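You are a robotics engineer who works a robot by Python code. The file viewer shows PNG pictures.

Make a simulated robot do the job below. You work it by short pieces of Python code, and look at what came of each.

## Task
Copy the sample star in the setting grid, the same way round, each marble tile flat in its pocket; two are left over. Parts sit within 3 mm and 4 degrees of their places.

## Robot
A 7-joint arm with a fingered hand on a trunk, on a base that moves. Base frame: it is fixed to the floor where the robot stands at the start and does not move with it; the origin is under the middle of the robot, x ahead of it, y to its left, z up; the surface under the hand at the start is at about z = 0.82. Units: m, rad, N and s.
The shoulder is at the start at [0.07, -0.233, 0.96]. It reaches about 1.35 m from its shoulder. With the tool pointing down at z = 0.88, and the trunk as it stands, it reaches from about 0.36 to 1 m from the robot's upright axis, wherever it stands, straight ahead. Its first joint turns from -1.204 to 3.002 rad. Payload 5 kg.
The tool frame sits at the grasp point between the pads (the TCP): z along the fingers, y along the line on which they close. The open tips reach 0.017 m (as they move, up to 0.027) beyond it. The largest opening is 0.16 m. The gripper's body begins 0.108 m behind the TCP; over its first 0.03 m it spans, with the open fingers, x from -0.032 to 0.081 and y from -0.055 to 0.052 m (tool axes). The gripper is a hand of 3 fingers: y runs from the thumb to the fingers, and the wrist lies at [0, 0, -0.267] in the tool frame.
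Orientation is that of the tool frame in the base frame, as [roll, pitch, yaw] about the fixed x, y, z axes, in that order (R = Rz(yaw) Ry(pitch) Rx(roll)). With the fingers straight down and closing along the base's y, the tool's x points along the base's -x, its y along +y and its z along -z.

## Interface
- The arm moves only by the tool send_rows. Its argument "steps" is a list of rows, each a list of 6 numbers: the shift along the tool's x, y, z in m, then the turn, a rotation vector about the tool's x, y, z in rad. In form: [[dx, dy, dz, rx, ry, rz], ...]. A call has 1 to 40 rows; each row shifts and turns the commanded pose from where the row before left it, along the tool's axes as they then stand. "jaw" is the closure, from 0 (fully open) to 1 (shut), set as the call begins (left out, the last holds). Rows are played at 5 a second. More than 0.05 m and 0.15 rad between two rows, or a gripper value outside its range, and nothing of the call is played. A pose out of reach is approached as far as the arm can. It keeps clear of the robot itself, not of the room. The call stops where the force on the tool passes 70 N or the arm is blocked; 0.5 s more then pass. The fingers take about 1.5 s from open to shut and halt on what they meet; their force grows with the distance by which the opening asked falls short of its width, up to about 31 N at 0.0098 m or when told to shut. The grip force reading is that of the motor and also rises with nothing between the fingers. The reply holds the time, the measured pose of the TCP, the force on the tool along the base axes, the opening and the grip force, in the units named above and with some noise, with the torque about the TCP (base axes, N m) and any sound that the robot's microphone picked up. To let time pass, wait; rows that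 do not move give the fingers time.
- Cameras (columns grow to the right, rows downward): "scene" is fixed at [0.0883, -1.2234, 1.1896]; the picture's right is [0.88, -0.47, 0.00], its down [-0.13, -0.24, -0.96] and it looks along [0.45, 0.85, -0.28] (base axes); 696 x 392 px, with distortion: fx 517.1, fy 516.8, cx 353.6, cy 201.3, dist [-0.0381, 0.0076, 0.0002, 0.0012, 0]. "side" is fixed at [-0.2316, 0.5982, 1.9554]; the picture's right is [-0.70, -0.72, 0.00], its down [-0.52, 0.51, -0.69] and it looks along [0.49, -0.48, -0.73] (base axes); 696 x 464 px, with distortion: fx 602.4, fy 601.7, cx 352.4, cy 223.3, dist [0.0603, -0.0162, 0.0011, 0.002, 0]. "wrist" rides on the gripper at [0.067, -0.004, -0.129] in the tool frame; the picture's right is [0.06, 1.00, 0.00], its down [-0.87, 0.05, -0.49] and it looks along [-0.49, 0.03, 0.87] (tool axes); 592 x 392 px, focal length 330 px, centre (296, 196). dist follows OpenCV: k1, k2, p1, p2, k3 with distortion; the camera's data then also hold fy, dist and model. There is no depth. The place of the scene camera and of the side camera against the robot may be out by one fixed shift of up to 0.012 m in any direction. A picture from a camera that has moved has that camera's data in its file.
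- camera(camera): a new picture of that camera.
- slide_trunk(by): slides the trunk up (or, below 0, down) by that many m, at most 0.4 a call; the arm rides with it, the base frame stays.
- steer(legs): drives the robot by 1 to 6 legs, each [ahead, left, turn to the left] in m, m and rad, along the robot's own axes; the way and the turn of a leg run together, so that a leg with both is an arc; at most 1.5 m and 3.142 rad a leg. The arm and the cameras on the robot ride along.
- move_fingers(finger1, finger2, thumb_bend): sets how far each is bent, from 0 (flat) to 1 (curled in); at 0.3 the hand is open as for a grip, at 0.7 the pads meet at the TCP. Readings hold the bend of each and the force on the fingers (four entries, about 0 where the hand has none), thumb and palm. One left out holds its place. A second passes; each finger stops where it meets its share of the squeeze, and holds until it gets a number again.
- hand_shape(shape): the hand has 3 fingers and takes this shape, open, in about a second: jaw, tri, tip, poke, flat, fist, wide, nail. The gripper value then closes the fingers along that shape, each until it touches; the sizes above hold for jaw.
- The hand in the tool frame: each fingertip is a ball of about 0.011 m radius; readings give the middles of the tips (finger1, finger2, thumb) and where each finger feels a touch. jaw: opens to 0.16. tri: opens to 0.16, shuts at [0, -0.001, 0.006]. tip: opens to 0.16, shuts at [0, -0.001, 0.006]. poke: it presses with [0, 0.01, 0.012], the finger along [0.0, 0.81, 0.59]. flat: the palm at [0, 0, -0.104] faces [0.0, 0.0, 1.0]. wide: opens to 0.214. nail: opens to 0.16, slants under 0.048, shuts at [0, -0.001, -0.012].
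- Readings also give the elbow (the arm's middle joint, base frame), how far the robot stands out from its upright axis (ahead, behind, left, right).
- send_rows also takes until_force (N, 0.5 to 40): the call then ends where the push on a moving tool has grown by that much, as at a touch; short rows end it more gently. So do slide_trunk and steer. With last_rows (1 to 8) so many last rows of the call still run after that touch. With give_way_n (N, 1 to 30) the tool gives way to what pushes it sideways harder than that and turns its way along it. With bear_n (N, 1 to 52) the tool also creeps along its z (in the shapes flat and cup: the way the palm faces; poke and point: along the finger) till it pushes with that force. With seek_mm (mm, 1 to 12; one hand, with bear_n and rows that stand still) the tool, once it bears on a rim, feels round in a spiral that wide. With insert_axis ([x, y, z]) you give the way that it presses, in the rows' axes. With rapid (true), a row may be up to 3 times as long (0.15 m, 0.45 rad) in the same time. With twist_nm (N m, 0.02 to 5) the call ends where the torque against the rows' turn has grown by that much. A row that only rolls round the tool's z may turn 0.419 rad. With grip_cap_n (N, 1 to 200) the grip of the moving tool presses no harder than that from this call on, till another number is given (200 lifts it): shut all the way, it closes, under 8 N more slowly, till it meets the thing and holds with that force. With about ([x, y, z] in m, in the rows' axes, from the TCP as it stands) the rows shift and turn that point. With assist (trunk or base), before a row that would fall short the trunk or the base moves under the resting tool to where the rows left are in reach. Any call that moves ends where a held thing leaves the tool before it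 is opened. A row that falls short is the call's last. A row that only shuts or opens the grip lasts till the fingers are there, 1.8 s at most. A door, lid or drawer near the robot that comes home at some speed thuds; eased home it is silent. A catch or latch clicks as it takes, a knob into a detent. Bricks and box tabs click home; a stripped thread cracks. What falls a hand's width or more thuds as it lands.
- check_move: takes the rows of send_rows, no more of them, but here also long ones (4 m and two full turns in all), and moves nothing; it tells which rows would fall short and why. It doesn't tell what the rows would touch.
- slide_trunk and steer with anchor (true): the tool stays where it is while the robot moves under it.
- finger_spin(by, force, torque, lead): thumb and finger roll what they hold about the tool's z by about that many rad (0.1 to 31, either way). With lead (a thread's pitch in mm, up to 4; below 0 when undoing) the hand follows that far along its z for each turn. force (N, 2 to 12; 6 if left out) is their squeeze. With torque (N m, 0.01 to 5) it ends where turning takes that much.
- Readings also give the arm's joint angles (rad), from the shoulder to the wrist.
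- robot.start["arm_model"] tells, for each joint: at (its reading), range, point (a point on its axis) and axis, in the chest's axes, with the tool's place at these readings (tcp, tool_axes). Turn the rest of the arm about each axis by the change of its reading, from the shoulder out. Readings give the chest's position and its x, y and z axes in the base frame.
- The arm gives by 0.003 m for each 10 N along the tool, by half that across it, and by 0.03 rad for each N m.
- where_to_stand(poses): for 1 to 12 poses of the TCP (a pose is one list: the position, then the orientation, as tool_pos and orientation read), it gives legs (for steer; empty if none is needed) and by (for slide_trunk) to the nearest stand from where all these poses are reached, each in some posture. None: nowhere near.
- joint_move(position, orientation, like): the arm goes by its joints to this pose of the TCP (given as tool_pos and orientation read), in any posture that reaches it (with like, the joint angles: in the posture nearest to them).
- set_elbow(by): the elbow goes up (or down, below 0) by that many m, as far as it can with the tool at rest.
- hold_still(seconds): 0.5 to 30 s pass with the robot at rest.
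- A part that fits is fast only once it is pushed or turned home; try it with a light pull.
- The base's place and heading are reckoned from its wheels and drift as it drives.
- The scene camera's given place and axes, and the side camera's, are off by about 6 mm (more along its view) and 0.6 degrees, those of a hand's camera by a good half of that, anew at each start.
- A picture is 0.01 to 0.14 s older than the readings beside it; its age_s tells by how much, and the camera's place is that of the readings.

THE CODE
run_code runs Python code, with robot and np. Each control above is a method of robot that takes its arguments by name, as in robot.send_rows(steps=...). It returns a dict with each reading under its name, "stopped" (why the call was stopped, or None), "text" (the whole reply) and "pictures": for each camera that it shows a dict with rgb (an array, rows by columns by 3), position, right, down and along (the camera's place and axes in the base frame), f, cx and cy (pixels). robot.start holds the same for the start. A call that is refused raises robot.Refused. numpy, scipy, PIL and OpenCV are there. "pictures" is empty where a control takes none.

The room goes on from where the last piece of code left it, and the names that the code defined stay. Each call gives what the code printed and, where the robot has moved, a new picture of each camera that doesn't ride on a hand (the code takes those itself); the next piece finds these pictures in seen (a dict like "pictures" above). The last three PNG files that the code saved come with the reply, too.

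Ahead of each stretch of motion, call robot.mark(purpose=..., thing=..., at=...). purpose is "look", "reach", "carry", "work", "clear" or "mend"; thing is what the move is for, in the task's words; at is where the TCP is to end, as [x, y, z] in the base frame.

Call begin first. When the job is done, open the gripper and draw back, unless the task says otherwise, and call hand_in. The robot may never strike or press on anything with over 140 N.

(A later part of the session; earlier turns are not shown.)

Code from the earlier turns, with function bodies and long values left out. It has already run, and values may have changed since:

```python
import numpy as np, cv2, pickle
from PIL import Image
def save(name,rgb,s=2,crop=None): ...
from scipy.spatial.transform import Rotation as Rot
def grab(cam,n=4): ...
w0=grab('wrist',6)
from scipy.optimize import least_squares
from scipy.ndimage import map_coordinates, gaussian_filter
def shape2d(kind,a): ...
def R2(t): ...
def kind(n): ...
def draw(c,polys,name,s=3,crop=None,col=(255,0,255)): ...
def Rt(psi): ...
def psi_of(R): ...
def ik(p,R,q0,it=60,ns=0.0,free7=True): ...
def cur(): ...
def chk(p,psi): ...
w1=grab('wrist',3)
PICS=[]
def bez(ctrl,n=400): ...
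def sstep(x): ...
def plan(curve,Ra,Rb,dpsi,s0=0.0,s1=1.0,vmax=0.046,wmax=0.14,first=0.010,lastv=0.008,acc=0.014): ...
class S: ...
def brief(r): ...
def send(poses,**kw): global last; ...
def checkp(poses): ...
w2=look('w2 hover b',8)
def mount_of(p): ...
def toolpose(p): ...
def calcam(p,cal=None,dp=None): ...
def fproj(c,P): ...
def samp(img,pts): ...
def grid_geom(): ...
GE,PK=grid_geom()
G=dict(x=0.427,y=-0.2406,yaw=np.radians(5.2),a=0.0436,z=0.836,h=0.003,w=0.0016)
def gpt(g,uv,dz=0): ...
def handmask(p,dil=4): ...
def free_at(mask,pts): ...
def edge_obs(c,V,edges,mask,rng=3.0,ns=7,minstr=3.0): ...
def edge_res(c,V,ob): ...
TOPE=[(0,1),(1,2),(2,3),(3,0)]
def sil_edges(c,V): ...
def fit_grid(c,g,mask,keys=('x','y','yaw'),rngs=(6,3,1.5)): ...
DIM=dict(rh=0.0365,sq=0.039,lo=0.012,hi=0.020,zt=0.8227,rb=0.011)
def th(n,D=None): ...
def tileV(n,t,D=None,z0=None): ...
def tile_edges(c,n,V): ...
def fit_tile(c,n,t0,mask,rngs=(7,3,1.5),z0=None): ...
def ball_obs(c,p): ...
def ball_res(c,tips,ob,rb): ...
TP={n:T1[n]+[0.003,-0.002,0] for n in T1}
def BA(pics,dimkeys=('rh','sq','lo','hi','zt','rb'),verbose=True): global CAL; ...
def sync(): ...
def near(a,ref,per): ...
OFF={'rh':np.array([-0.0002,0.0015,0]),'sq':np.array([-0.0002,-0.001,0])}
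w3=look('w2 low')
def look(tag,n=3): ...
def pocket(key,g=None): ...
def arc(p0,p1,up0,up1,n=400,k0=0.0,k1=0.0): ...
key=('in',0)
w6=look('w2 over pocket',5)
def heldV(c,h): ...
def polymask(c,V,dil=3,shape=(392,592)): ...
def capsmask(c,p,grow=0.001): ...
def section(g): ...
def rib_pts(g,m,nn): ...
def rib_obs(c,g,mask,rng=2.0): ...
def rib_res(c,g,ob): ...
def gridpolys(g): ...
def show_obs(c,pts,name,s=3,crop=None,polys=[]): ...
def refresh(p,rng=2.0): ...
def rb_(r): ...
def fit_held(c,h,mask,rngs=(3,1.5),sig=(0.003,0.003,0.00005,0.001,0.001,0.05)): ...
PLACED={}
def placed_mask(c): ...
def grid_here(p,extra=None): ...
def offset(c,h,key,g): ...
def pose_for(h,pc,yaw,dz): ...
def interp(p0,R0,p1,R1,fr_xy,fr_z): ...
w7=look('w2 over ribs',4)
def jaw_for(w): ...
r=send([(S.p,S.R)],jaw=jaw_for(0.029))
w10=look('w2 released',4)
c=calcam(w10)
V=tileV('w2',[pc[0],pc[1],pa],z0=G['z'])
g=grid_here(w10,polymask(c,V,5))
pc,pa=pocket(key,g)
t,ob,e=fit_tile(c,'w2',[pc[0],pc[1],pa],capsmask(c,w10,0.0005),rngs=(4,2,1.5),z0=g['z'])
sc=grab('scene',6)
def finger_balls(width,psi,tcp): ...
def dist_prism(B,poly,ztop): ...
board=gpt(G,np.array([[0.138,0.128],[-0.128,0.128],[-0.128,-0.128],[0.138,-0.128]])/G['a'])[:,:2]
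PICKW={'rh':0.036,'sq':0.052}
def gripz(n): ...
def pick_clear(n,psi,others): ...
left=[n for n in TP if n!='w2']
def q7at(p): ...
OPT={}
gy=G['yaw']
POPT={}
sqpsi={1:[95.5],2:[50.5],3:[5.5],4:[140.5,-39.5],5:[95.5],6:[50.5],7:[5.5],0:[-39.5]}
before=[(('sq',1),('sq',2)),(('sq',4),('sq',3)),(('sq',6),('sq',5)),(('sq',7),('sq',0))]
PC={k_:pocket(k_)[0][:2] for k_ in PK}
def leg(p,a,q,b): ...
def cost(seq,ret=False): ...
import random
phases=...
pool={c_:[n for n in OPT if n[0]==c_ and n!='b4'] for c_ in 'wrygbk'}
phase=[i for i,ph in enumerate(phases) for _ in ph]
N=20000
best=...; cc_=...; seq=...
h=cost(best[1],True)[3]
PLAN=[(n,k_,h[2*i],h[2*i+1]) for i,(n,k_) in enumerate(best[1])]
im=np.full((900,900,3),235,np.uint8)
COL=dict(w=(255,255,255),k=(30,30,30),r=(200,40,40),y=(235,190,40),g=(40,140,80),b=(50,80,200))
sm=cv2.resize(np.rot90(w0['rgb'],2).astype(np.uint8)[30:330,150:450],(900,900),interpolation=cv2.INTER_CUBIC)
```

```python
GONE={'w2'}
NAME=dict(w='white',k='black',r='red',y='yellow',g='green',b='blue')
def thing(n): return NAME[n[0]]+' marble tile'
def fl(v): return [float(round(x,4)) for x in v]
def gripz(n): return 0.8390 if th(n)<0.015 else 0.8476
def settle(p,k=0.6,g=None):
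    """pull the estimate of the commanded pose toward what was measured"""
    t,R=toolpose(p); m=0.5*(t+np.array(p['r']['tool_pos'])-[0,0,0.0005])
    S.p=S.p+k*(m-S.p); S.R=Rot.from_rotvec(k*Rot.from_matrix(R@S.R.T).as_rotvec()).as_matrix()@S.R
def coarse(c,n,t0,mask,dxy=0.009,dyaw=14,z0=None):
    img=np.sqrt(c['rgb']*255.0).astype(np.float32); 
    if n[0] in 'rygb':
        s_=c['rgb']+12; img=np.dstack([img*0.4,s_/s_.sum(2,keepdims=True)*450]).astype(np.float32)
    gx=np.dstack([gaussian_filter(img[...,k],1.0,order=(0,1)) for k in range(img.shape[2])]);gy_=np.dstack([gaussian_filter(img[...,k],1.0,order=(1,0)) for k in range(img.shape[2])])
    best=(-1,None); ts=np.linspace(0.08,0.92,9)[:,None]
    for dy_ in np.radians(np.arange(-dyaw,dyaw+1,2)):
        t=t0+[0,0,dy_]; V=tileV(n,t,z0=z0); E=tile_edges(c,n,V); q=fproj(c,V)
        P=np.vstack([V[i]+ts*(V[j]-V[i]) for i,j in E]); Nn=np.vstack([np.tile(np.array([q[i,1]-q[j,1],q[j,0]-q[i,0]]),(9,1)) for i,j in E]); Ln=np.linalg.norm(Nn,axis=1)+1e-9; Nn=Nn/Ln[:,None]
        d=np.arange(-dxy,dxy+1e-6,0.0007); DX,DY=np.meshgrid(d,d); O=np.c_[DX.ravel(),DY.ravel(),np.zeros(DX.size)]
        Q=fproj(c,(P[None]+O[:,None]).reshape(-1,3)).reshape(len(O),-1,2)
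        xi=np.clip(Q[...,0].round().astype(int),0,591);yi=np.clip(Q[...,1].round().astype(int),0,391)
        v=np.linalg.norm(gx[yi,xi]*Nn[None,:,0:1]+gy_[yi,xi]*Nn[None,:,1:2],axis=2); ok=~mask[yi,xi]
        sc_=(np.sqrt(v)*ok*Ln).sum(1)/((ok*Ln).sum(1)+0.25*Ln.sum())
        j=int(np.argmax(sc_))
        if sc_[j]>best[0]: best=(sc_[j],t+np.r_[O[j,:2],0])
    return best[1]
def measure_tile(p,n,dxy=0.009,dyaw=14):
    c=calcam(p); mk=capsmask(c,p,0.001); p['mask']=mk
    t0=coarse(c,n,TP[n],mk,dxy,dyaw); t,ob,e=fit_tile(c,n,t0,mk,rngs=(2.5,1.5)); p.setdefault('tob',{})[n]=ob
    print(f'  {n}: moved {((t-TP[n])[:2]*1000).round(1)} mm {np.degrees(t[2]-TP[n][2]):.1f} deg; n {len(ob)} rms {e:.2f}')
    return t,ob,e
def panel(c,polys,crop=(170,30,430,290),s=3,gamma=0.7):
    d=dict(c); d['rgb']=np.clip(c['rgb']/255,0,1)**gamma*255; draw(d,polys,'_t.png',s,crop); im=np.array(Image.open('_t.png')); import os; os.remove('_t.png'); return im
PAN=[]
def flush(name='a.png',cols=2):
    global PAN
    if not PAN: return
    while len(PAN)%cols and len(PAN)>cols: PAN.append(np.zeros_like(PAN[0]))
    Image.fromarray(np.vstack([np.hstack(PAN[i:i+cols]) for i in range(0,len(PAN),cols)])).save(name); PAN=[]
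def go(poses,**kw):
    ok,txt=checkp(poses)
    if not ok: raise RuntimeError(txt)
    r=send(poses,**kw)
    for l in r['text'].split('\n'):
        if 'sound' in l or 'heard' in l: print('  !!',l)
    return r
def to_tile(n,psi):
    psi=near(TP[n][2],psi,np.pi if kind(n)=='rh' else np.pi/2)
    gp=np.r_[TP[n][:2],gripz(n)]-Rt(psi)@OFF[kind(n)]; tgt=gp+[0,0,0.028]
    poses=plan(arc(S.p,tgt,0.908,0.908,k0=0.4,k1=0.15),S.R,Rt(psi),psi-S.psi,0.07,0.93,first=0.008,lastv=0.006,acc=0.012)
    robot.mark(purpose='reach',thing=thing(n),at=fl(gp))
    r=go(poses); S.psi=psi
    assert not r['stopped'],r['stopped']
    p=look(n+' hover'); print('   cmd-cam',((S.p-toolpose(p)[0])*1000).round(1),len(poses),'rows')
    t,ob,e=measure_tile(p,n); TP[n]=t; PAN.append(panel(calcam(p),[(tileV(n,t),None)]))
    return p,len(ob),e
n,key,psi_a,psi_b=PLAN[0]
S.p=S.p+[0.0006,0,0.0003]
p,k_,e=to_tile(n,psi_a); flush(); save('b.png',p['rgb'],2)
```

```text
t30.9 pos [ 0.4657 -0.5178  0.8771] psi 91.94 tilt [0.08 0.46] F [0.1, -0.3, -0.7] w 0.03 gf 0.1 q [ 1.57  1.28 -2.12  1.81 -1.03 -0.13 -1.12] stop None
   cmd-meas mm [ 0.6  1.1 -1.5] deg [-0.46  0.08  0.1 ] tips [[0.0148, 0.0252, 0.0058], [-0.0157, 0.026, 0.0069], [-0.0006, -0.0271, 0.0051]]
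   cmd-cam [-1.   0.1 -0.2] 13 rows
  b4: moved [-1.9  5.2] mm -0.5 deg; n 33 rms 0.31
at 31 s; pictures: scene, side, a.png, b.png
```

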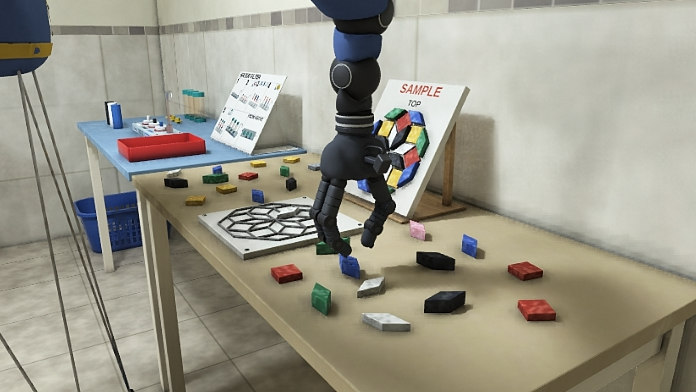

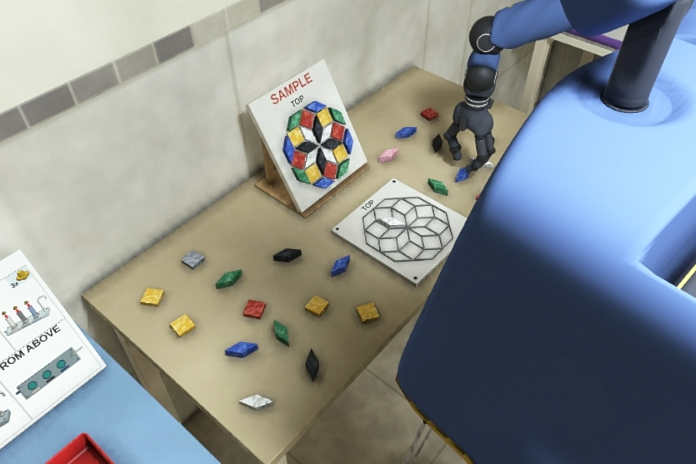

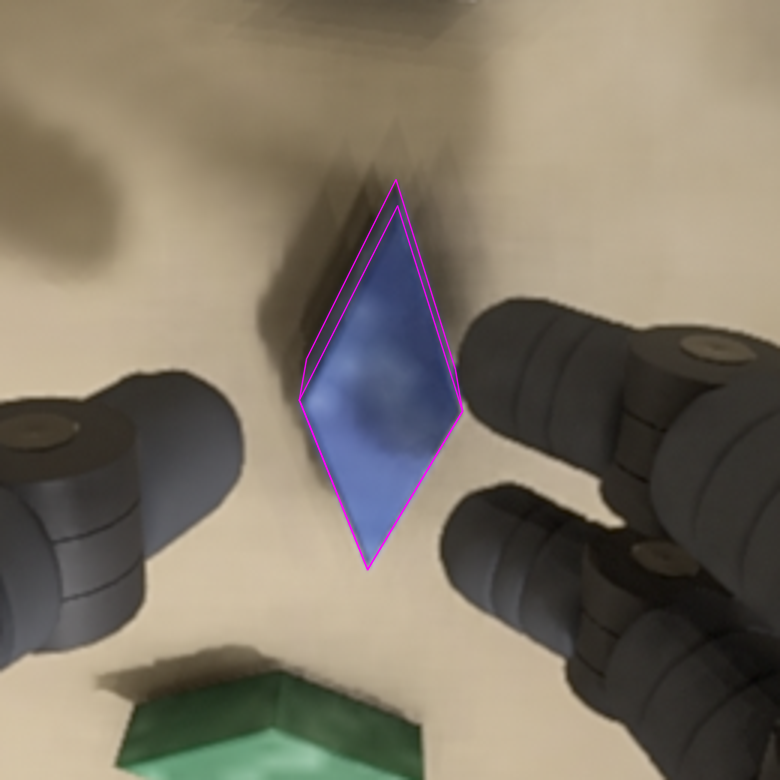

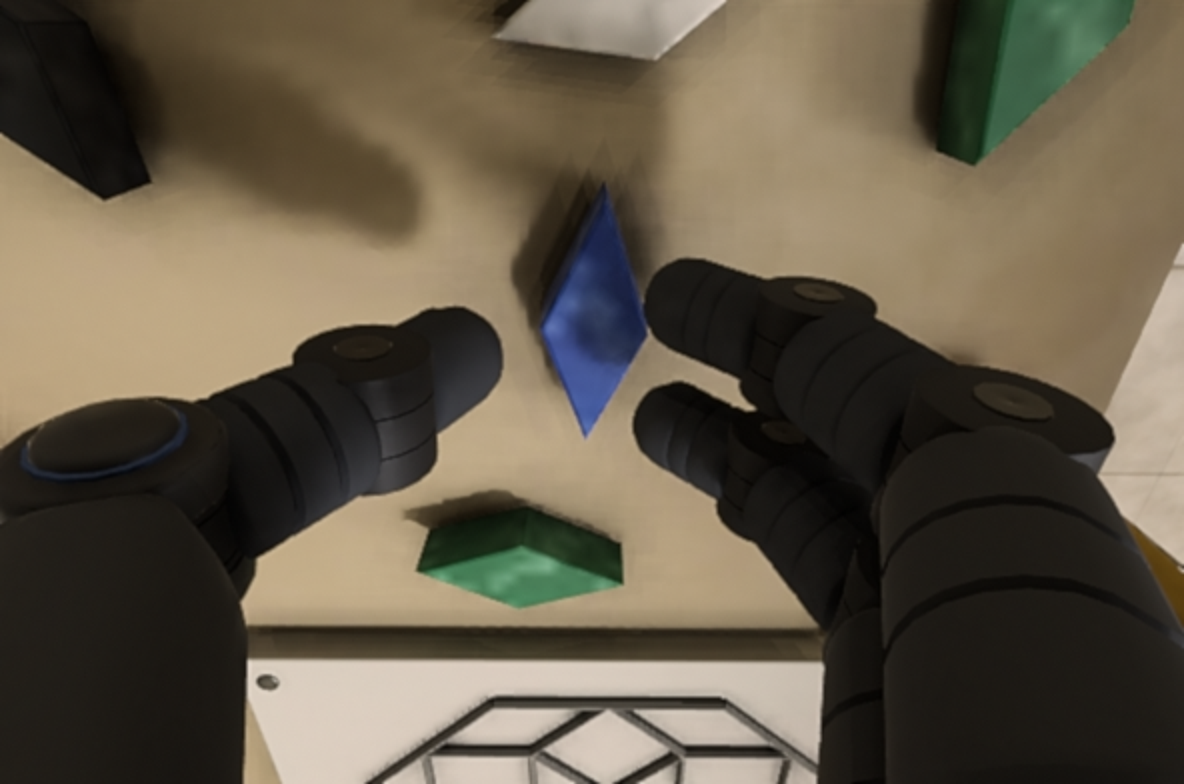

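```python
def grip_pose(n,dx=0.0):
    t=TP[n]; psi=near(t[2],S.psi,np.pi if kind(n)=='rh' else np.pi/2)
    return np.r_[t[:2],gripz(n)]-Rt(psi)@(OFF[kind(n)]+[dx,0,0]),psi
def descend(n,p,dx=0.0,w=None):
    settle(p,0.5); gp,psi=grip_pose(n,dx); jw=jaw_for(w or PICKW[kind(n)])
    robot.mark(purpose='reach',thing=thing(n),at=fl(gp))
    if th(n)>0.015:
        r=send(interp(S.p,S.R,gp,Rt(psi),[0.45,0.85,1,1,1],[0.15,0.42,0.7,0.9,1]),jaw=jw)
    else:
        H=S.p[2]-gp[2]; hs=[H-0.005,H-0.010,H-0.015]+[x for x in(0.008,0.0045) if x<H-0.017]+[0.0025,0.001,-0.0002,-0.0014,-0.0026,-0.0038]
        r=send(interp(S.p,S.R,gp,Rt(psi),[0.45,0.85]+[1]*(len(hs)-2),[1-x/H for x in hs]),jaw=jw,until_force=2.2)
        if r['stopped']: S.p[2]=r['tool_pos'][2]-0.0005
    S.psi=psi
    q=look(n+' low',2); print('   cmd-cam',((S.p-toolpose(q)[0])*1000).round(1))
    t,ob,e=measure_tile(q,n,0.003,4); c=calcam(q)
    rel=c['tR'].T@(np.r_[t[:2],DIM['zt']]-c['tp']); print('  tile in tool mm',(rel*1000).round(1),'yaw',round(np.degrees(near(t[2]-psi_of(c['tR']),0,np.pi/2)),1))
    q['tile']=t; PAN.append(panel(c,[(tileV(n,t),None)])); return q,rel
def close(n,q,cap=7):
    settle(q,0.5)
    r=send([(S.p,S.R)],jaw=1.0,grip_cap_n=cap); print('   ff',r['finger forces'],'touch',r.get('touch'),'mean F',r.get('mean force'))
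    p=look(n+' grip',2); c=calcam(p); mk=capsmask(c,p,0.0005)
    t0=q['tile'].copy(); t0=coarse(c,n,t0,mk,0.003,6); t,ob,e=fit_tile(c,n,t0,mk,rngs=(2.5,1.5))
    z=0.5*(c['tp'][2]+r['tool_pos'][2]-0.0005)
    h=dict(n=n,pos=c['tR'].T@(np.r_[t[:2],DIM['zt']]-c['tp']),R=c['tR'].T@Rot.from_euler('z',t[2]).as_matrix())
    print('  held mm',(h['pos']*1000).round(1),'yaw',round(np.degrees(near(t[2]-psi_of(c['tR']),0,np.pi/2)),1),'n',len(ob),'rms',round(e,2))
    PAN.append(panel(c,[(heldV(c,h),None)])); GONE.add(n); return h,r
q,rel=descend(n,p)
if abs(rel[0])<0.003 and abs(rel[1]-0.0015)<0.003 and 0.026<rel[2]<0.0297:
    held,r=close(n,q)
flush()
sc=grab('scene',6); save('b.png',(np.clip(sc['rgb']/255,0,1)**0.55*255),14,(305,220,395,290))
```

```text
t32.3 pos [ 0.4619 -0.5127  0.8478] psi 91.42 tilt [ 0.16 -0.34] F [0.1, -0.4, 0.0] w 0.0377 gf 0.0 q [ 1.54  1.25 -2.15  1.8  -0.97 -0.15 -1.1 ] stop None
   cmd-meas mm [ 2.5  1.2 -0.2] deg [0.34 0.16 0.12] tips [[0.0143, 0.0288, 0.0061], [-0.0149, 0.0288, 0.0063], [0.0009, -0.0307, 0.0048]]
   cmd-cam [ 0.6 -0.4 -0. ]
  b4: moved [-0.1  1.2] mm 0.0 deg; n 42 rms 0.39
  tile in tool mm [-1.1  1.1 28.1] yaw 0.0
t33.6 pos [ 0.4638 -0.5121  0.849 ] psi 91.42 tilt [ 0.27 -0.34] F [-0.3, 0.1, 0.7] w 0.0188 gf 5.9 q [ 1.54  1.25 -2.15  1.8  -0.97 -0.15 -1.1 ] stop None
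   cmd-meas mm [-0.2  0.4 -1.5] deg [0.19 0.14 0.13] tips [[0.0156, 0.0215, 0.0057], [-0.0151, 0.0203, 0.0075], [-0.0002, -0.0221, 0.0044]]
   ff [1.5, 2.9, 0.0, 0.0, 4.9, 0.0] touch [[0.012, 0.0122, 0.0068], [-0.0119, 0.0123, 0.0072], [-0.0009, -0.0119, 0.0062]] mean F [-0.14, -0.04, 0.17]
  held mm [-0.6  1.2 28.2] yaw -0.1 n 29 rms 0.39
at 34 s; pictures: scene, side, a.png, b.png
```

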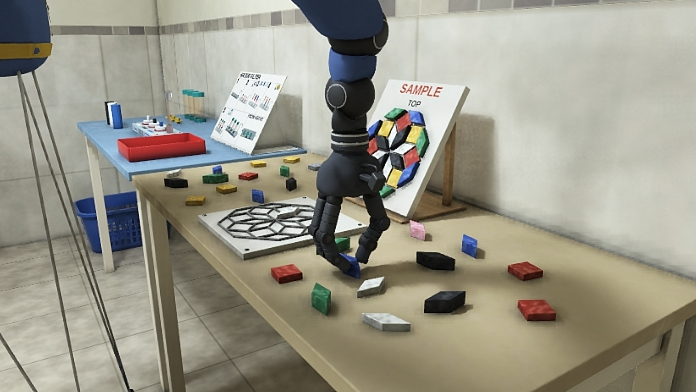

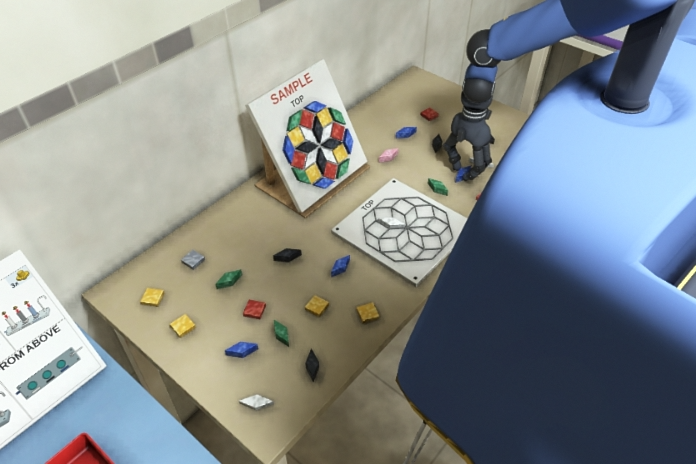

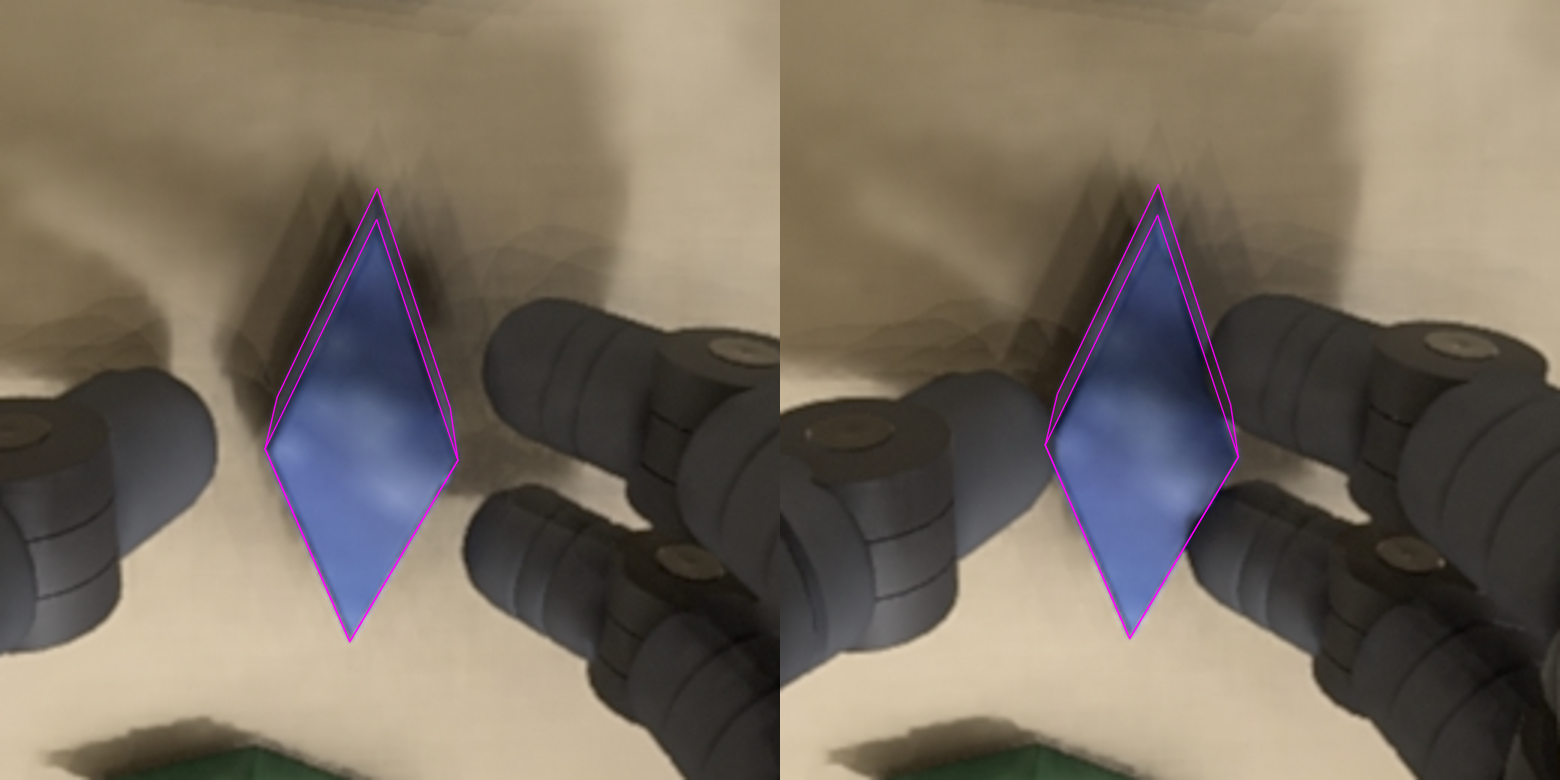

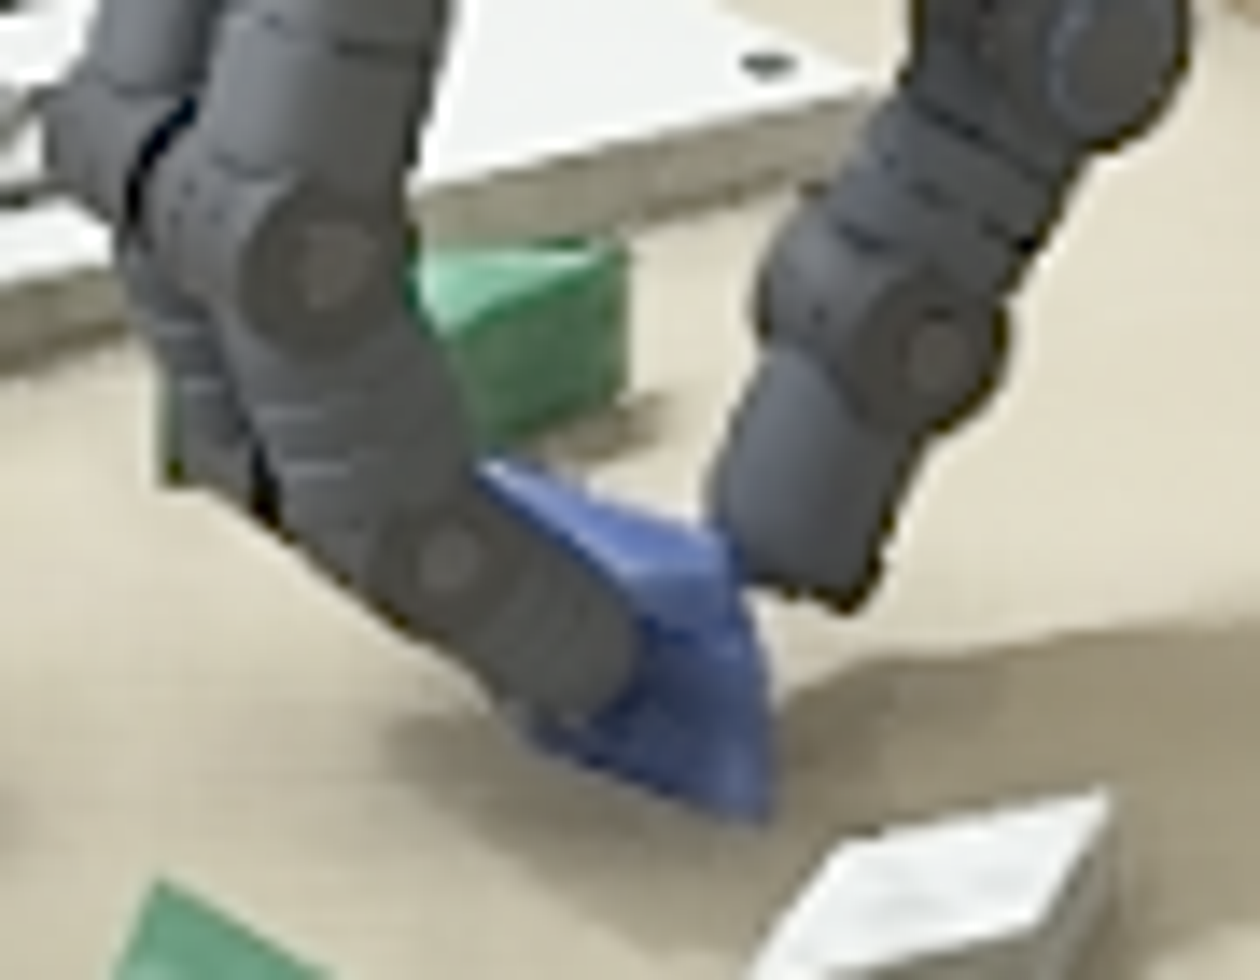

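```python
def to_pocket(h,key,psi_b,hover=0.0085):
    n=h['n']; pc,pa=pocket(key); per=np.pi if kind(n)=='rh' else np.pi/2
    Rw=Rt(psi_b)@h['R']; yaw=near(pa,np.arctan2(Rw[1,0],Rw[0,0]),per)
    psi=psi_b+yaw-np.arctan2(Rw[1,0],Rw[0,0]); R1=Rt(psi); tgt=pc+[0,0,hover]-R1@h['pos']
    top=0.832+0.021+0.022+h['pos'][2]
    poses=plan(arc(S.p,tgt,top,top+0.004,k0=0.35,k1=0.45),S.R,R1,psi-S.psi,0.08,0.88,first=0.004,lastv=0.003,acc=0.010)
    robot.mark(purpose='carry',thing=thing(n),at=fl(tgt-[0,0,hover-0.003]))
    r=go(poses); S.psi=psi; print('   ff',r['finger forces'],'touch',r.get('touch'),len(poses),'rows')
    assert not r['stopped'],r['stopped']
    return align(h,key,n+' over')
def align(h,key,tag,nav=3):
    p=look(tag,nav); c=calcam(p); print('   cmd-cam',((S.p-toolpose(p)[0])*1000).round(1))
    h2,x,ob,rr=fit_held(c,h,capsmask(c,p,0.0007)); print('  in hand shift',(x[:2]*1000).round(2),'turn',round(np.degrees(x[5]),2),'n',len(ob),'med',np.median(np.abs(rr)).round(2))
    g=grid_here(p,polymask(c,heldV(c,h2))); pc,yaw,e,da=offset(c,h2,key,g)
    PAN.append(panel(c,[(heldV(c,h2),None)]+gridpolys(g)))
    p['g']=g; return dict(p=p,h=h2,g=g,pc=pc,yaw=yaw,e=e,da=da,x=x,nob=len(ob),key=key)
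A=to_pocket(held,key,psi_b); flush(); save('b.png',A['p']['rgb'],2)
```

```text
t36.5 pos [ 0.336  -0.2161  0.8695] psi 73.09 tilt [-0.11  0.15] F [0.7, 0.7, -0.2] w 0.0197 gf 7.7 q [ 1.46  0.96 -2.13  2.28 -1.09 -0.46 -0.04] stop None
   cmd-meas mm [-0.6  1.1 -0.4] deg [-0.15 -0.11  0.01] tips [[0.0148, 0.0202, 0.0055], [-0.0151, 0.0203, 0.0075], [-0.0004, -0.0216, 0.0041]]
   ff [2.3, 3.8, 0.1, 0.1, 5.8, 0.0] touch [[0.0117, 0.0126, 0.0065], [-0.0118, 0.0128, 0.0071], [-0.0007, -0.0121, 0.0067]] 13 rows
   cmd-cam [-1.3  0.7 -1.1]
  in hand shift [1.34 0.01] turn -0.24 n 40 med 0.4
  grid here: d mm/mrad [0.63 1.59 1.52 0.59] n 73 med 0.15
  to go: xy [-0.34  3.46] (pocket axes [-3.21 -1.33]) height 9.0 turn 0.25 tilt [ 0.23 -0.37]
at 37 s; pictures: scene, side, a.png, b.png
```

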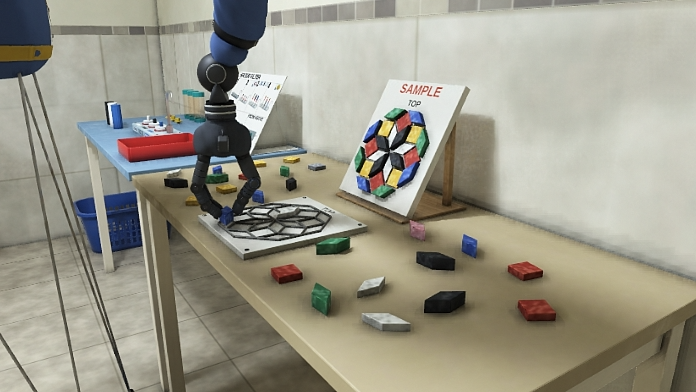

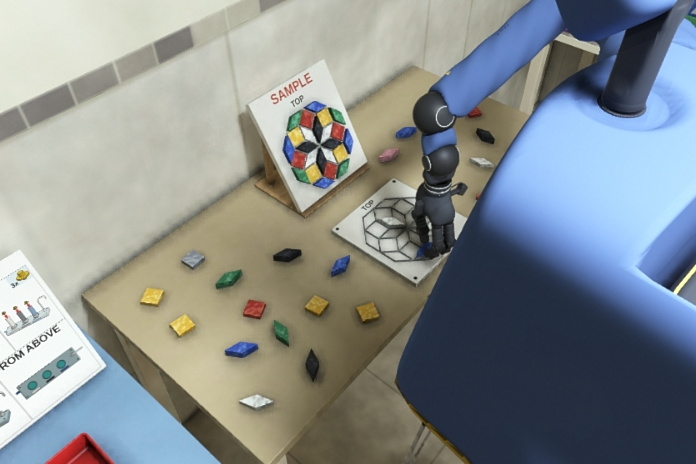

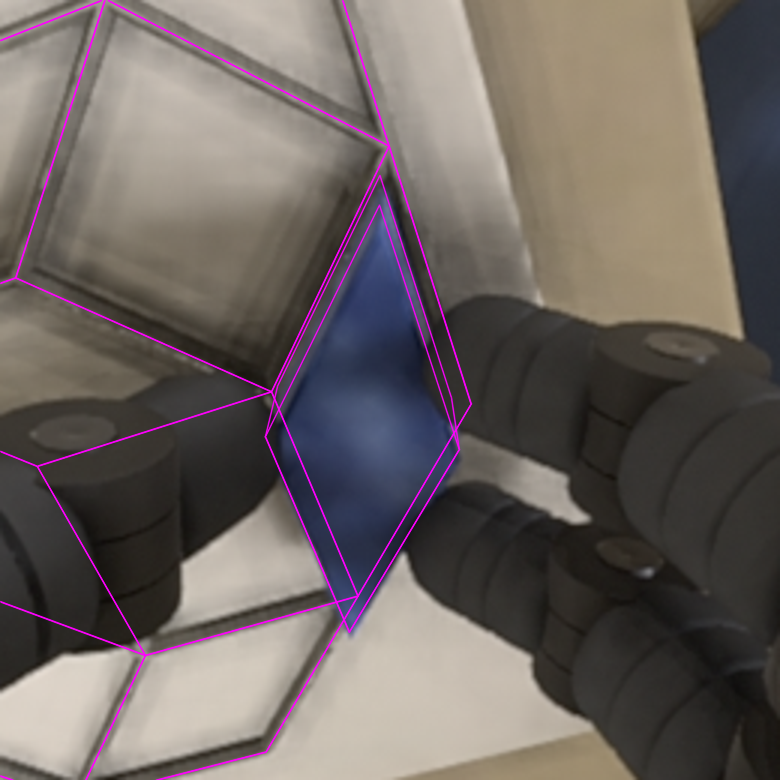

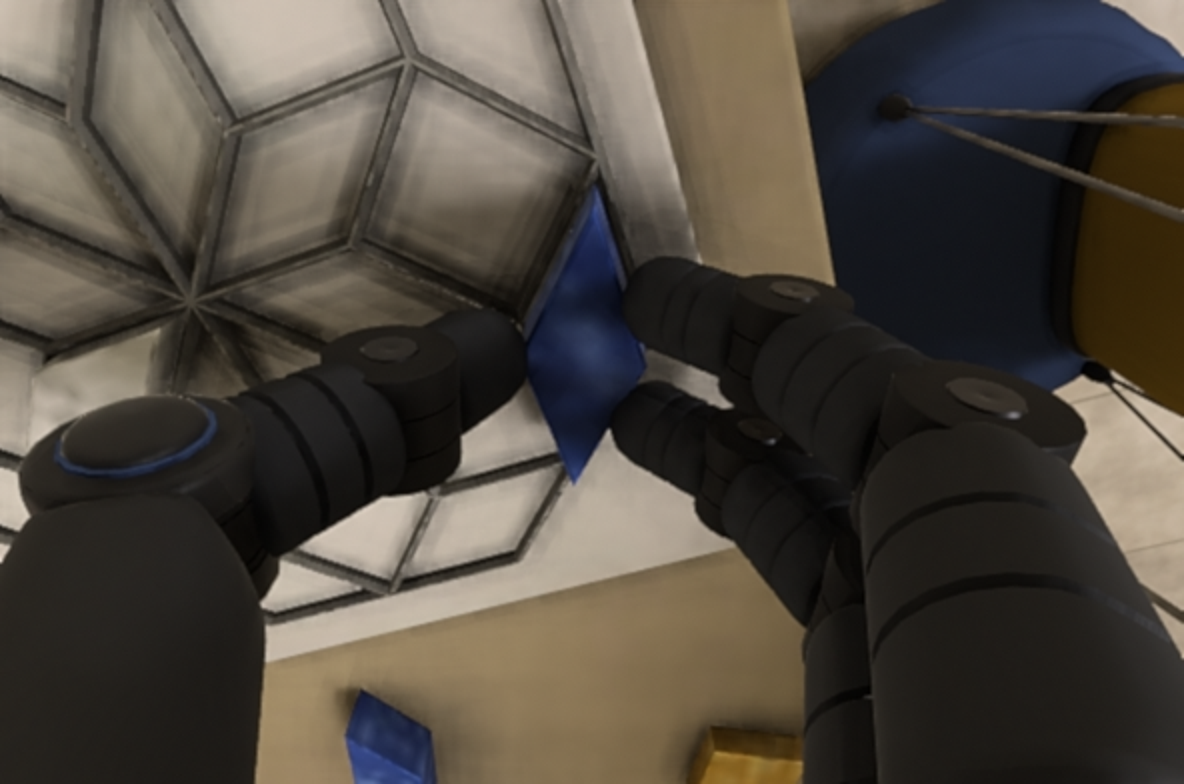

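```python
pg=[p_ for p_ in PICS if p_['tag']=='b4 grip'][0]
for p_,h_ in[(pg,held),(A['p'],held)]:
    c=calcam(p_); PAN.append(panel(c,[(heldV(c,h_),None)],crop=(245,75,345,255),s=7,gamma=0.5))
flush()
for p_ in(pg,A['p']):
    c=calcam(p_); V=heldV(c,held); ob=edge_obs(c,V,tile_edges(c,'b4',V),capsmask(c,p_,0.0007),2.5,ns=11,minstr=2.5)
    for e_ in sorted({(o[0],o[1]) for o in ob}):
        oo=[o for o in ob if (o[0],o[1])==e_]; print(p_['tag'],e_,np.round([((fproj(c,V[o[0]]+o[2]*(V[o[1]]-V[o[0]]))[0]-o[3])@o[4]) for o in oo],1),np.round([o[5] for o in oo]))
```

```text
b4 grip (0, 3) [ 0.   0.  -0.1 -0.  -0.   0.   0.   0.1  0.2  0.1] [32. 34. 33. 33. 30. 27. 21. 17. 13. 16.]
b4 grip (1, 0) [2.2 0.2 0.2 0.1 0.1 0.1] [18. 22. 23. 25. 24. 23.]
b4 grip (3, 7) [ 0.2 -0.1  0.2] [16. 16. 16.]
b4 grip (5, 1) [-0.3  0.7  1.6  0.8  0.3  0.4  0.8 -1.1] [22. 21. 23. 10. 12.  9.  9. 13.]
b4 grip (6, 5) [ 0.   1.2 -1.1 -1.6 -1.2] [8. 7. 6. 6. 5.]
b4 grip (7, 6) [ 0.2  0.2  0.  -0.   0.1 -0.2 -0.3 -0.1  0.1 -1.4  0. ] [13. 15. 15. 16. 12. 12. 17. 17. 14. 11.  5.]
b4 over (0, 3) [ 0.6 -0.7 -0.9 -0.7 -0.8 -0.9 -0.7 -0.8 -1. ] [10.  9. 13. 44. 49. 43. 28. 22. 24.]
b4 over (1, 0) [-0.   0.1 -0.   0.1  0.2  0.2] [37. 58. 48. 51. 46. 35.]
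b4 over (3, 7) [0.9 1.3] [19. 17.]
b4 over (5, 1) [-0.7 -0.2 -0.1] [23. 23. 19.]
b4 over (6, 5) [1.9 1.8 1.6 1.5 1.4 1.4 1.3 0.9] [41. 42. 33. 28. 30. 29. 28. 21.]
b4 over (7, 6) [ 1.5  1.5  1.3  1.4  1.5  1.4  1.4  1.2  1.2  1.2 -0.8] [23. 23. 17. 16. 17. 16. 16. 17. 13. 12. 13.]
at 37 s; pictures: a.png
```

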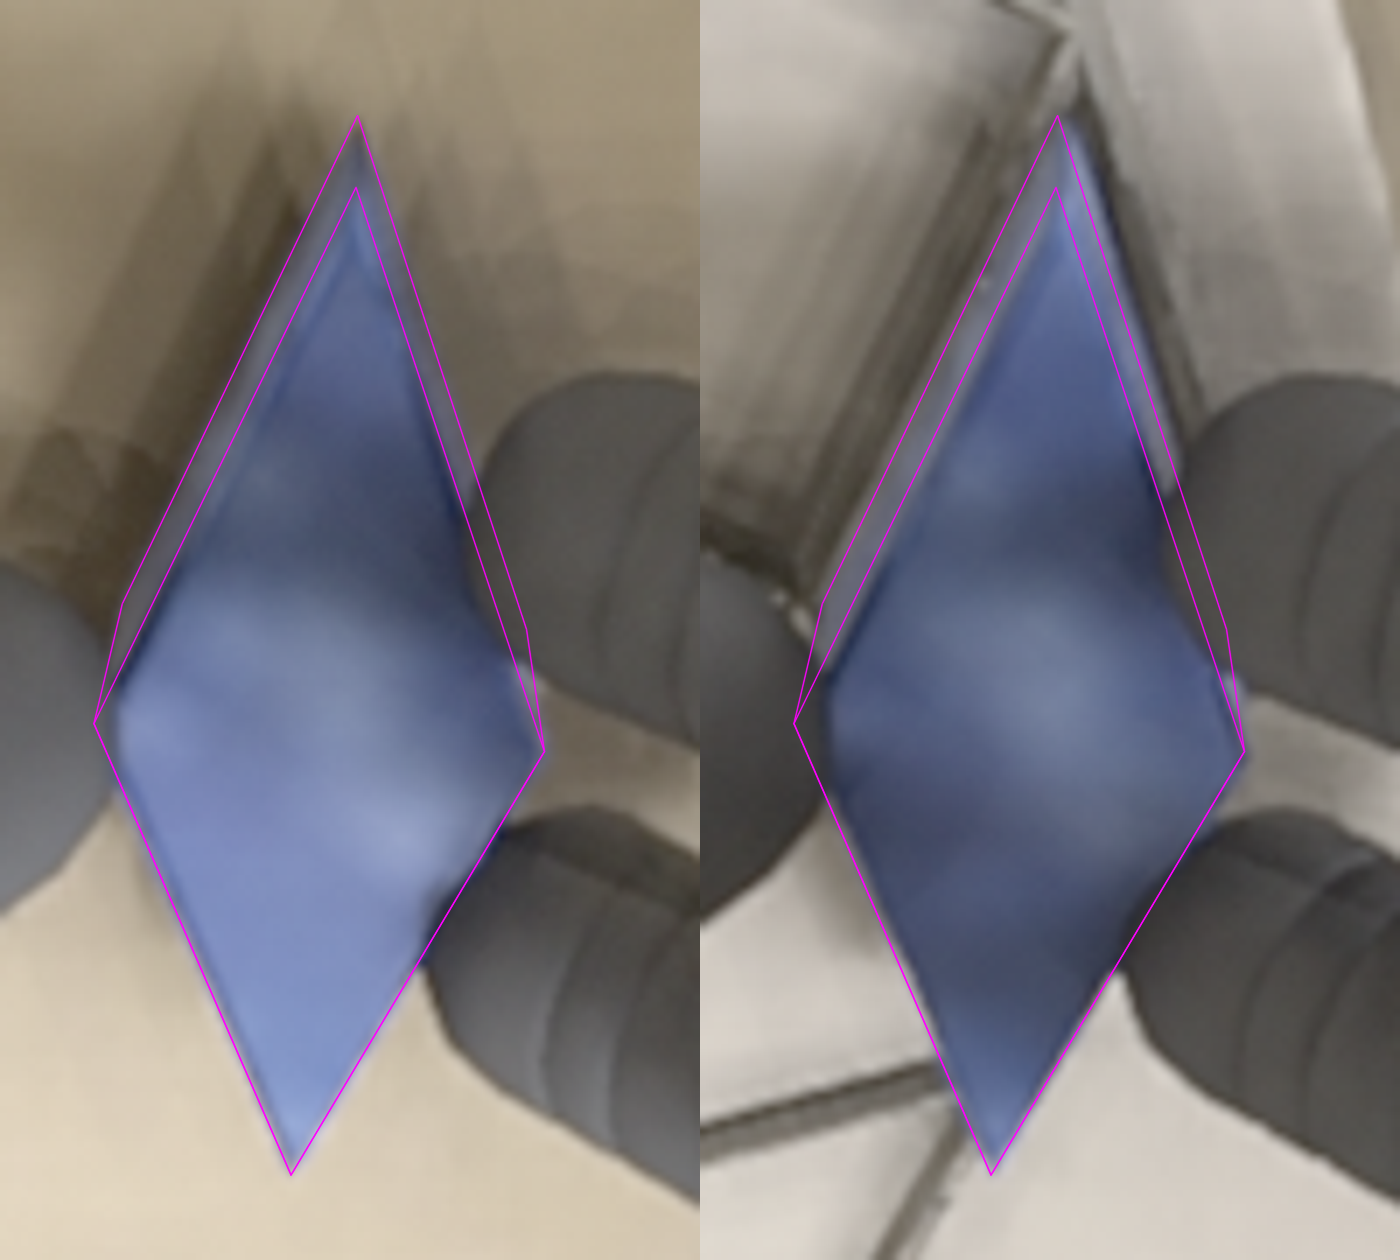

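```python
def feat(c,n):
    img=np.sqrt(c['rgb']*255.0).astype(np.float32)
    if n[0] in 'rygb' and n!='grey':
        s_=c['rgb']+10; img=np.dstack([img*0.5,s_/s_.sum(2,keepdims=True)*500]).astype(np.float32)
    return img
def edge_obs2(c,n,V,edges,mask,rng=3.0,ns=11,minstr=3.0):
    d=dict(c); d['rgb']=feat(c,n)**2/255.0
    return edge_obs(d,V,edges,mask,rng,ns,minstr)
def top_obs(c,n,V,mask,rng,ns=11):
    """top edges; where a side face shows, the edge counts less and lies a little inward (chamfer)"""
    sil={frozenset(e) for e in sil_edges(c,V)}; q=fproj(c,V); ctr=q[:4].mean(0); out=[]
    for o in edge_obs2(c,n,V,TOPE,mask,rng,ns,2.5):
        i,j,t,px,nn,st_=o
        if frozenset((i,j)) not in sil:
            sg=np.sign((px-ctr)@nn); px=px+sg*nn*0.25; st_=min(st_,9)
        out.append((i,j,t,px,nn,st_))
    return out
def fit_tile(c,n,t0,mask,rngs=(2.5,1.5),z0=None):
    t=np.array(t0,float)
    for rg in rngs:
        ob=top_obs(c,n,tileV(n,t,z0=z0),mask,rg)
        if len(ob)<6: return t,[],9
        s=least_squares(lambda p:np.r_[rb_(edge_res(c,tileV(n,p,z0=z0),ob)/(0.5 if rg<2 else 1.0)),(p-t0)/[0.003,0.003,0.1]],t,x_scale=[.001,.001,.03]); t=s.x
    return t,ob,float(np.sqrt(np.mean(np.minimum(edge_res(c,tileV(n,t,z0=z0),ob)**2,2))))
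def fit_held(c,h,mask,rngs=(3,1.5),sig=(0.0005,0.001,0.00005,0.001,0.001,0.03)):
    ctr=np.array([0,0,th(h['n'])])
    def mk(x):
        R=h['R']@Rot.from_rotvec(x[3:]).as_matrix(); return dict(h,R=R,pos=h['pos']+x[:3]+h['R']@ctr-R@ctr)
    x=np.zeros(6)
    for rg in rngs:
        ob=top_obs(c,h['n'],heldV(c,mk(x)),mask,rg)
        s=least_squares(lambda x:np.r_[rb_(edge_res(c,heldV(c,mk(x)),ob)/(0.6 if rg<2 else 1.2)),x/sig],x,x_scale=0.001); x=s.x
    return mk(x),x,ob,edge_res(c,heldV(c,mk(x)),ob)
def tile_edges(c,n,V): return TOPE
for p_ in(pg,A['p']):
    c=calcam(p_); h2,x,ob,rr=fit_held(c,held,capsmask(c,p_,0.0007)); print(p_['tag'],(x*1000).round(2),len(ob),np.round(rr,1))
    PAN.append(panel(c,[(heldV(c,h2),None)],crop=(245,75,345,255),s=7,gamma=0.5))
flush()
# refresh the calibration with the close pictures of the grid
for p_ in[w7,w10,A['p']]:
    p_.setdefault('tob',{})
BP=[w0,w1,w2,w3,w6,w7,A['p']]
ph=[p_ for p_ in PICS if p_['tag']=='b4 hover'][0]; c=calcam(ph); ph['rob']=np.array(rib_obs(c,fit_grid(c,G,capsmask(c,ph)|handmask(ph),rngs=(3,2))[0],capsmask(c,ph)|handmask(ph)))
for n_ in['b4','g3']:
    V=tileV(n_,TP[n_]); t,_,_=fit_tile(c,n_,TP[n_],capsmask(c,ph),(4,2)); V=tileV(n_,t); ph['tob'][n_]=edge_obs(c,V,sil_edges(c,V),capsmask(c,ph),2)
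BP.append(ph); BA(BP)
```

```text
b4 grip [ 0.08  0.04 -0.    0.    0.02  2.51] 36 [ 0.1  0.1  0.2  0.  -0.  -0.3 -0.4  0.2  0.5  0.4  0.1  0.1 -0.1 -0.3 -0.4 -0.6 -0.2 -0.2 -0.  -0.1 -0.1 -0.  -0.2  0.2  0.1  0.1 -0.2 -0.4 -0.1 -0.1  0.1
  0.2  0.2  0.2  0.1  0.1]
b4 over [  0.32   0.41   0.01   0.01   0.09 -10.77] 33 [-0.   0.2  0.3  0.3  0.3  0.4 -0.2  0.7  0.5  0.2  0.3  0.   0.  -0.1 -0.   0.1  0.2  0.2  0.2  0.1  0.2  0.3  0.3  0.   0.1  0.1  0.2  0.4  0.4  0.4  0.2
 -0.1 -0.5]
CAL [-0.7   3.45  5.04  1.61  1.35 -0.92] +- [0.32 0.23 0.74 0.66 0.67 1.25]
{'x': 0.43075, 'y': -0.24278, 'yaw': 0.09356, 'a': 0.04489, 'z': 0.83283, 'h': 0.004, 'w': 0.0031, 'wt': 0.0008, 'hv': 0.0028} [0.29 0.3  1.28 0.04 0.76]
{'rh': 0.03747, 'sq': 0.04, 'lo': 0.01219, 'hi': 0.02002, 'zt': 0.81958, 'rb': 0.01136} [0.11 2.   0.44 0.24 0.81 0.29]
rms 0.71 dp mm [('w2 hover b', [-0.6, 0.5, 0.6]), ('w2 low', [0.1, 0.6, -0.1]), ('w2 over pocket', [0.8, -0.2, -0.1]), ('w2 over ribs', [-0.2, -0.2, -0.8]), ('b4 over', [0.1, -0.6, -0.3]), ('b4 hover', [-0.2, -0.4, 0.5])]
at 37 s; pictures: a.png
```

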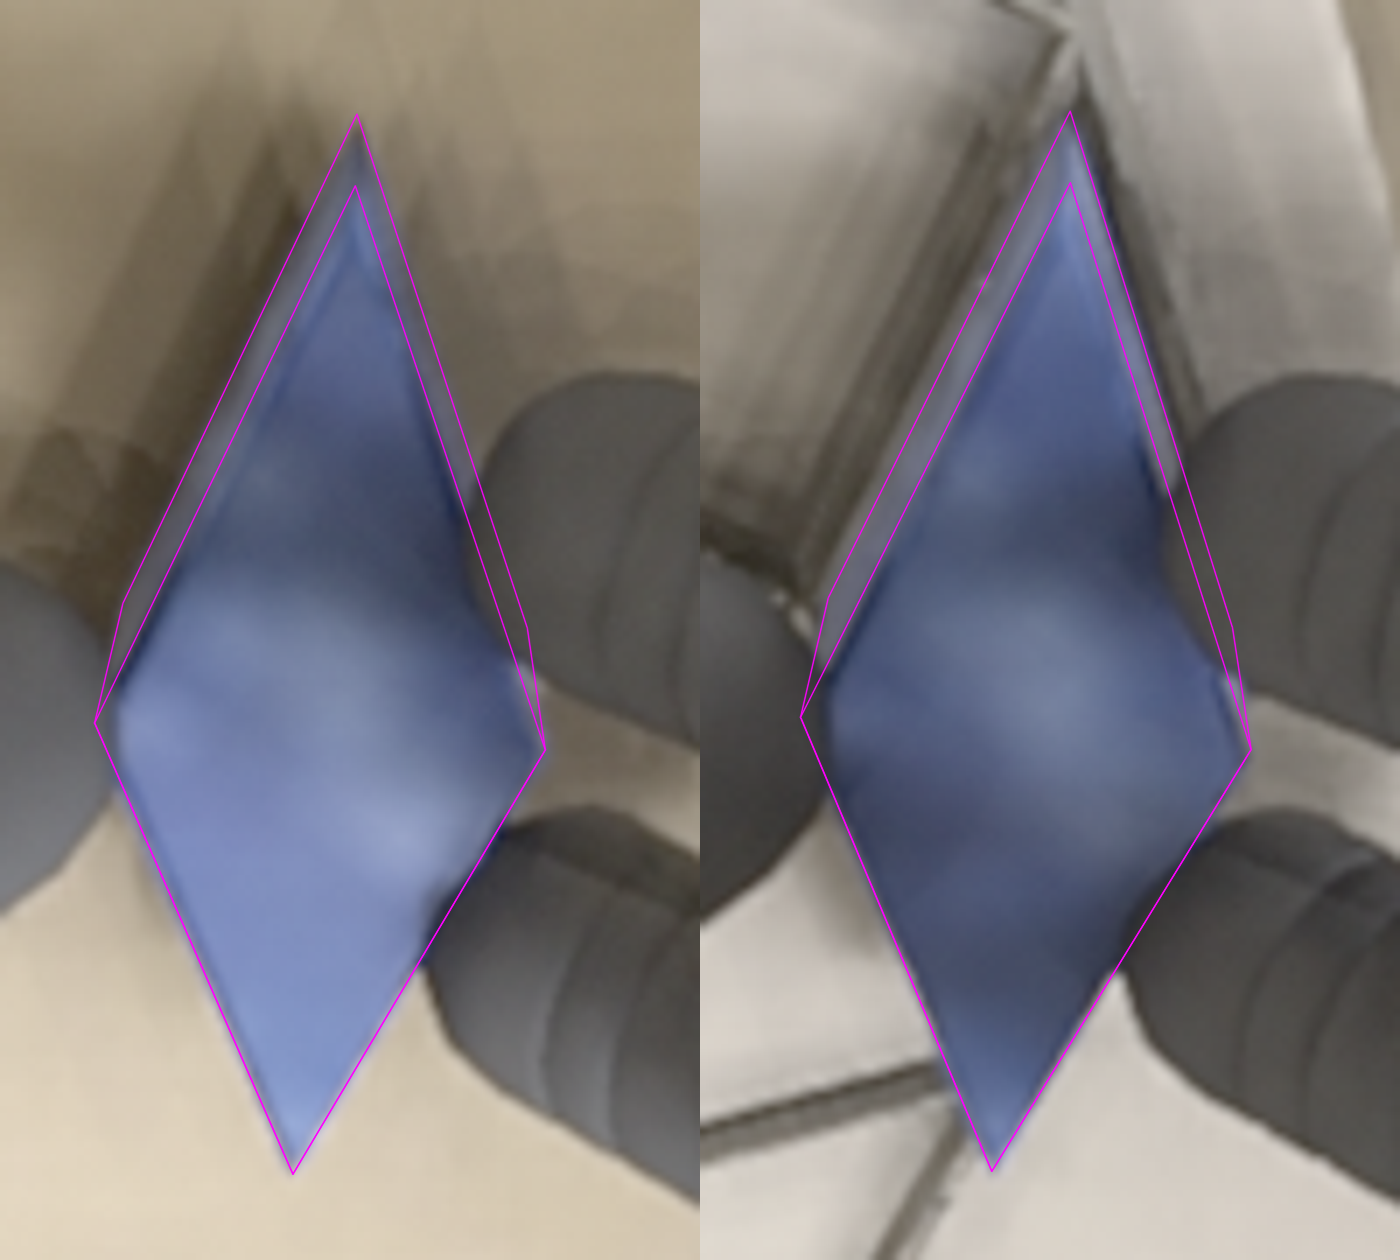

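```python
def held_from(p,n,t0):
    c=calcam(p); t,ob,e=fit_tile(c,n,t0,capsmask(c,p,0.0005),rngs=(3,1.5))
    return dict(n=n,pos=c['tR'].T@(np.r_[t[:2],DIM['zt']]-c['tp']),R=c['tR'].T@Rot.from_euler('z',t[2]).as_matrix())
held=held_from(pg,'b4',q['tile']); print(held['pos'])
A=align(held,key,'b4 over2')
def lower(A,stop_h,thr=2.5):
    """stop_h: height of the tile at which a touch is expected"""
    e=A['e']; H=-e[2]; settle(A['p'],0.0)
    p1=S.p+e; R1=Rot.from_euler('z',A['da']).as_matrix()@S.R
    hs=[H-0.0006]; 
    if np.linalg.norm(e[:2])>0.0015: hs.append(H-0.0012)
    nl=len(hs)
    while hs[-1]>stop_h-0.0025: hs.append(hs[-1]-(0.0018 if hs[-1]>stop_h+0.003 else 0.0011))
    fr=([0.65,1] if nl==2 else [0.9])+[1]*(len(hs)-nl)
    r=send(interp(S.p,S.R,p1,R1,fr,[1-x/H for x in hs]),until_force=thr); S.psi+=A['da']
    print('   ff',r['finger forces'],'torque',r['wrist_torque'])
    if r['stopped']: S.p[2]=r['tool_pos'][2]-0.0005
    return align(A['h'],A['key'],A['h']['n']+' down',2)
B=lower(A,0.0); flush()
sc=grab('scene',6); save('b.png',(np.clip(sc['rgb']/255,0,1)**0.55*255),14,(190,180,290,250))
```

```text
[-0.0002  0.0013  0.0281]
   cmd-cam [-1.3  0.7 -1.1]
  in hand shift [0.24 0.37] turn -0.75 n 34 med 0.17
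  grid here: d mm/mrad [-0.12  0.81  1.53  0.3 ] n 75 med 0.14
  to go: xy [-0.14  2.67] (pocket axes [-2.51 -0.92]) height 8.9 turn 0.59 tilt [ 0.23 -0.37]
t38.6 pos [ 0.3366 -0.2128  0.8618] psi 73.60 tilt [-0.13  0.1 ] F [-0.4, 0.2, 1.8] w 0.0198 gf 6.9 q [ 1.44  0.95 -2.13  2.27 -1.08 -0.47 -0.06] stop stopped in row 8: the force on the tool changed by as much as was asked; the commanded pose now lies on the row's line, as far along as the tool got
   cmd-meas mm [-1.4  0.5 -4.8] deg [-0.1  -0.13  0.08] tips [[0.0148, 0.0202, 0.0055], [-0.0151, 0.0203, 0.0075], [-0.0004, -0.0216, 0.0041]]
   ff [2.8, 4.3, 0.0, 0.0, 6.4, 0.0] torque [-0.05, 0.04, 0.03]
   cmd-cam [-0.7 -0.5 -0.8]
  in hand shift [-0.05  0.14] turn 0.08 n 34 med 0.15
  grid here: d mm/mrad [-1.23  1.31  0.18  0.14] n 74 med 0.14
  to go: xy [-0.31 -0.75] (pocket axes [ 0.81 -0.08]) height 1.0 turn 0.04 tilt [ 0.28 -0.43]
at 39 s; pictures: scene, side, a.png, b.png
```

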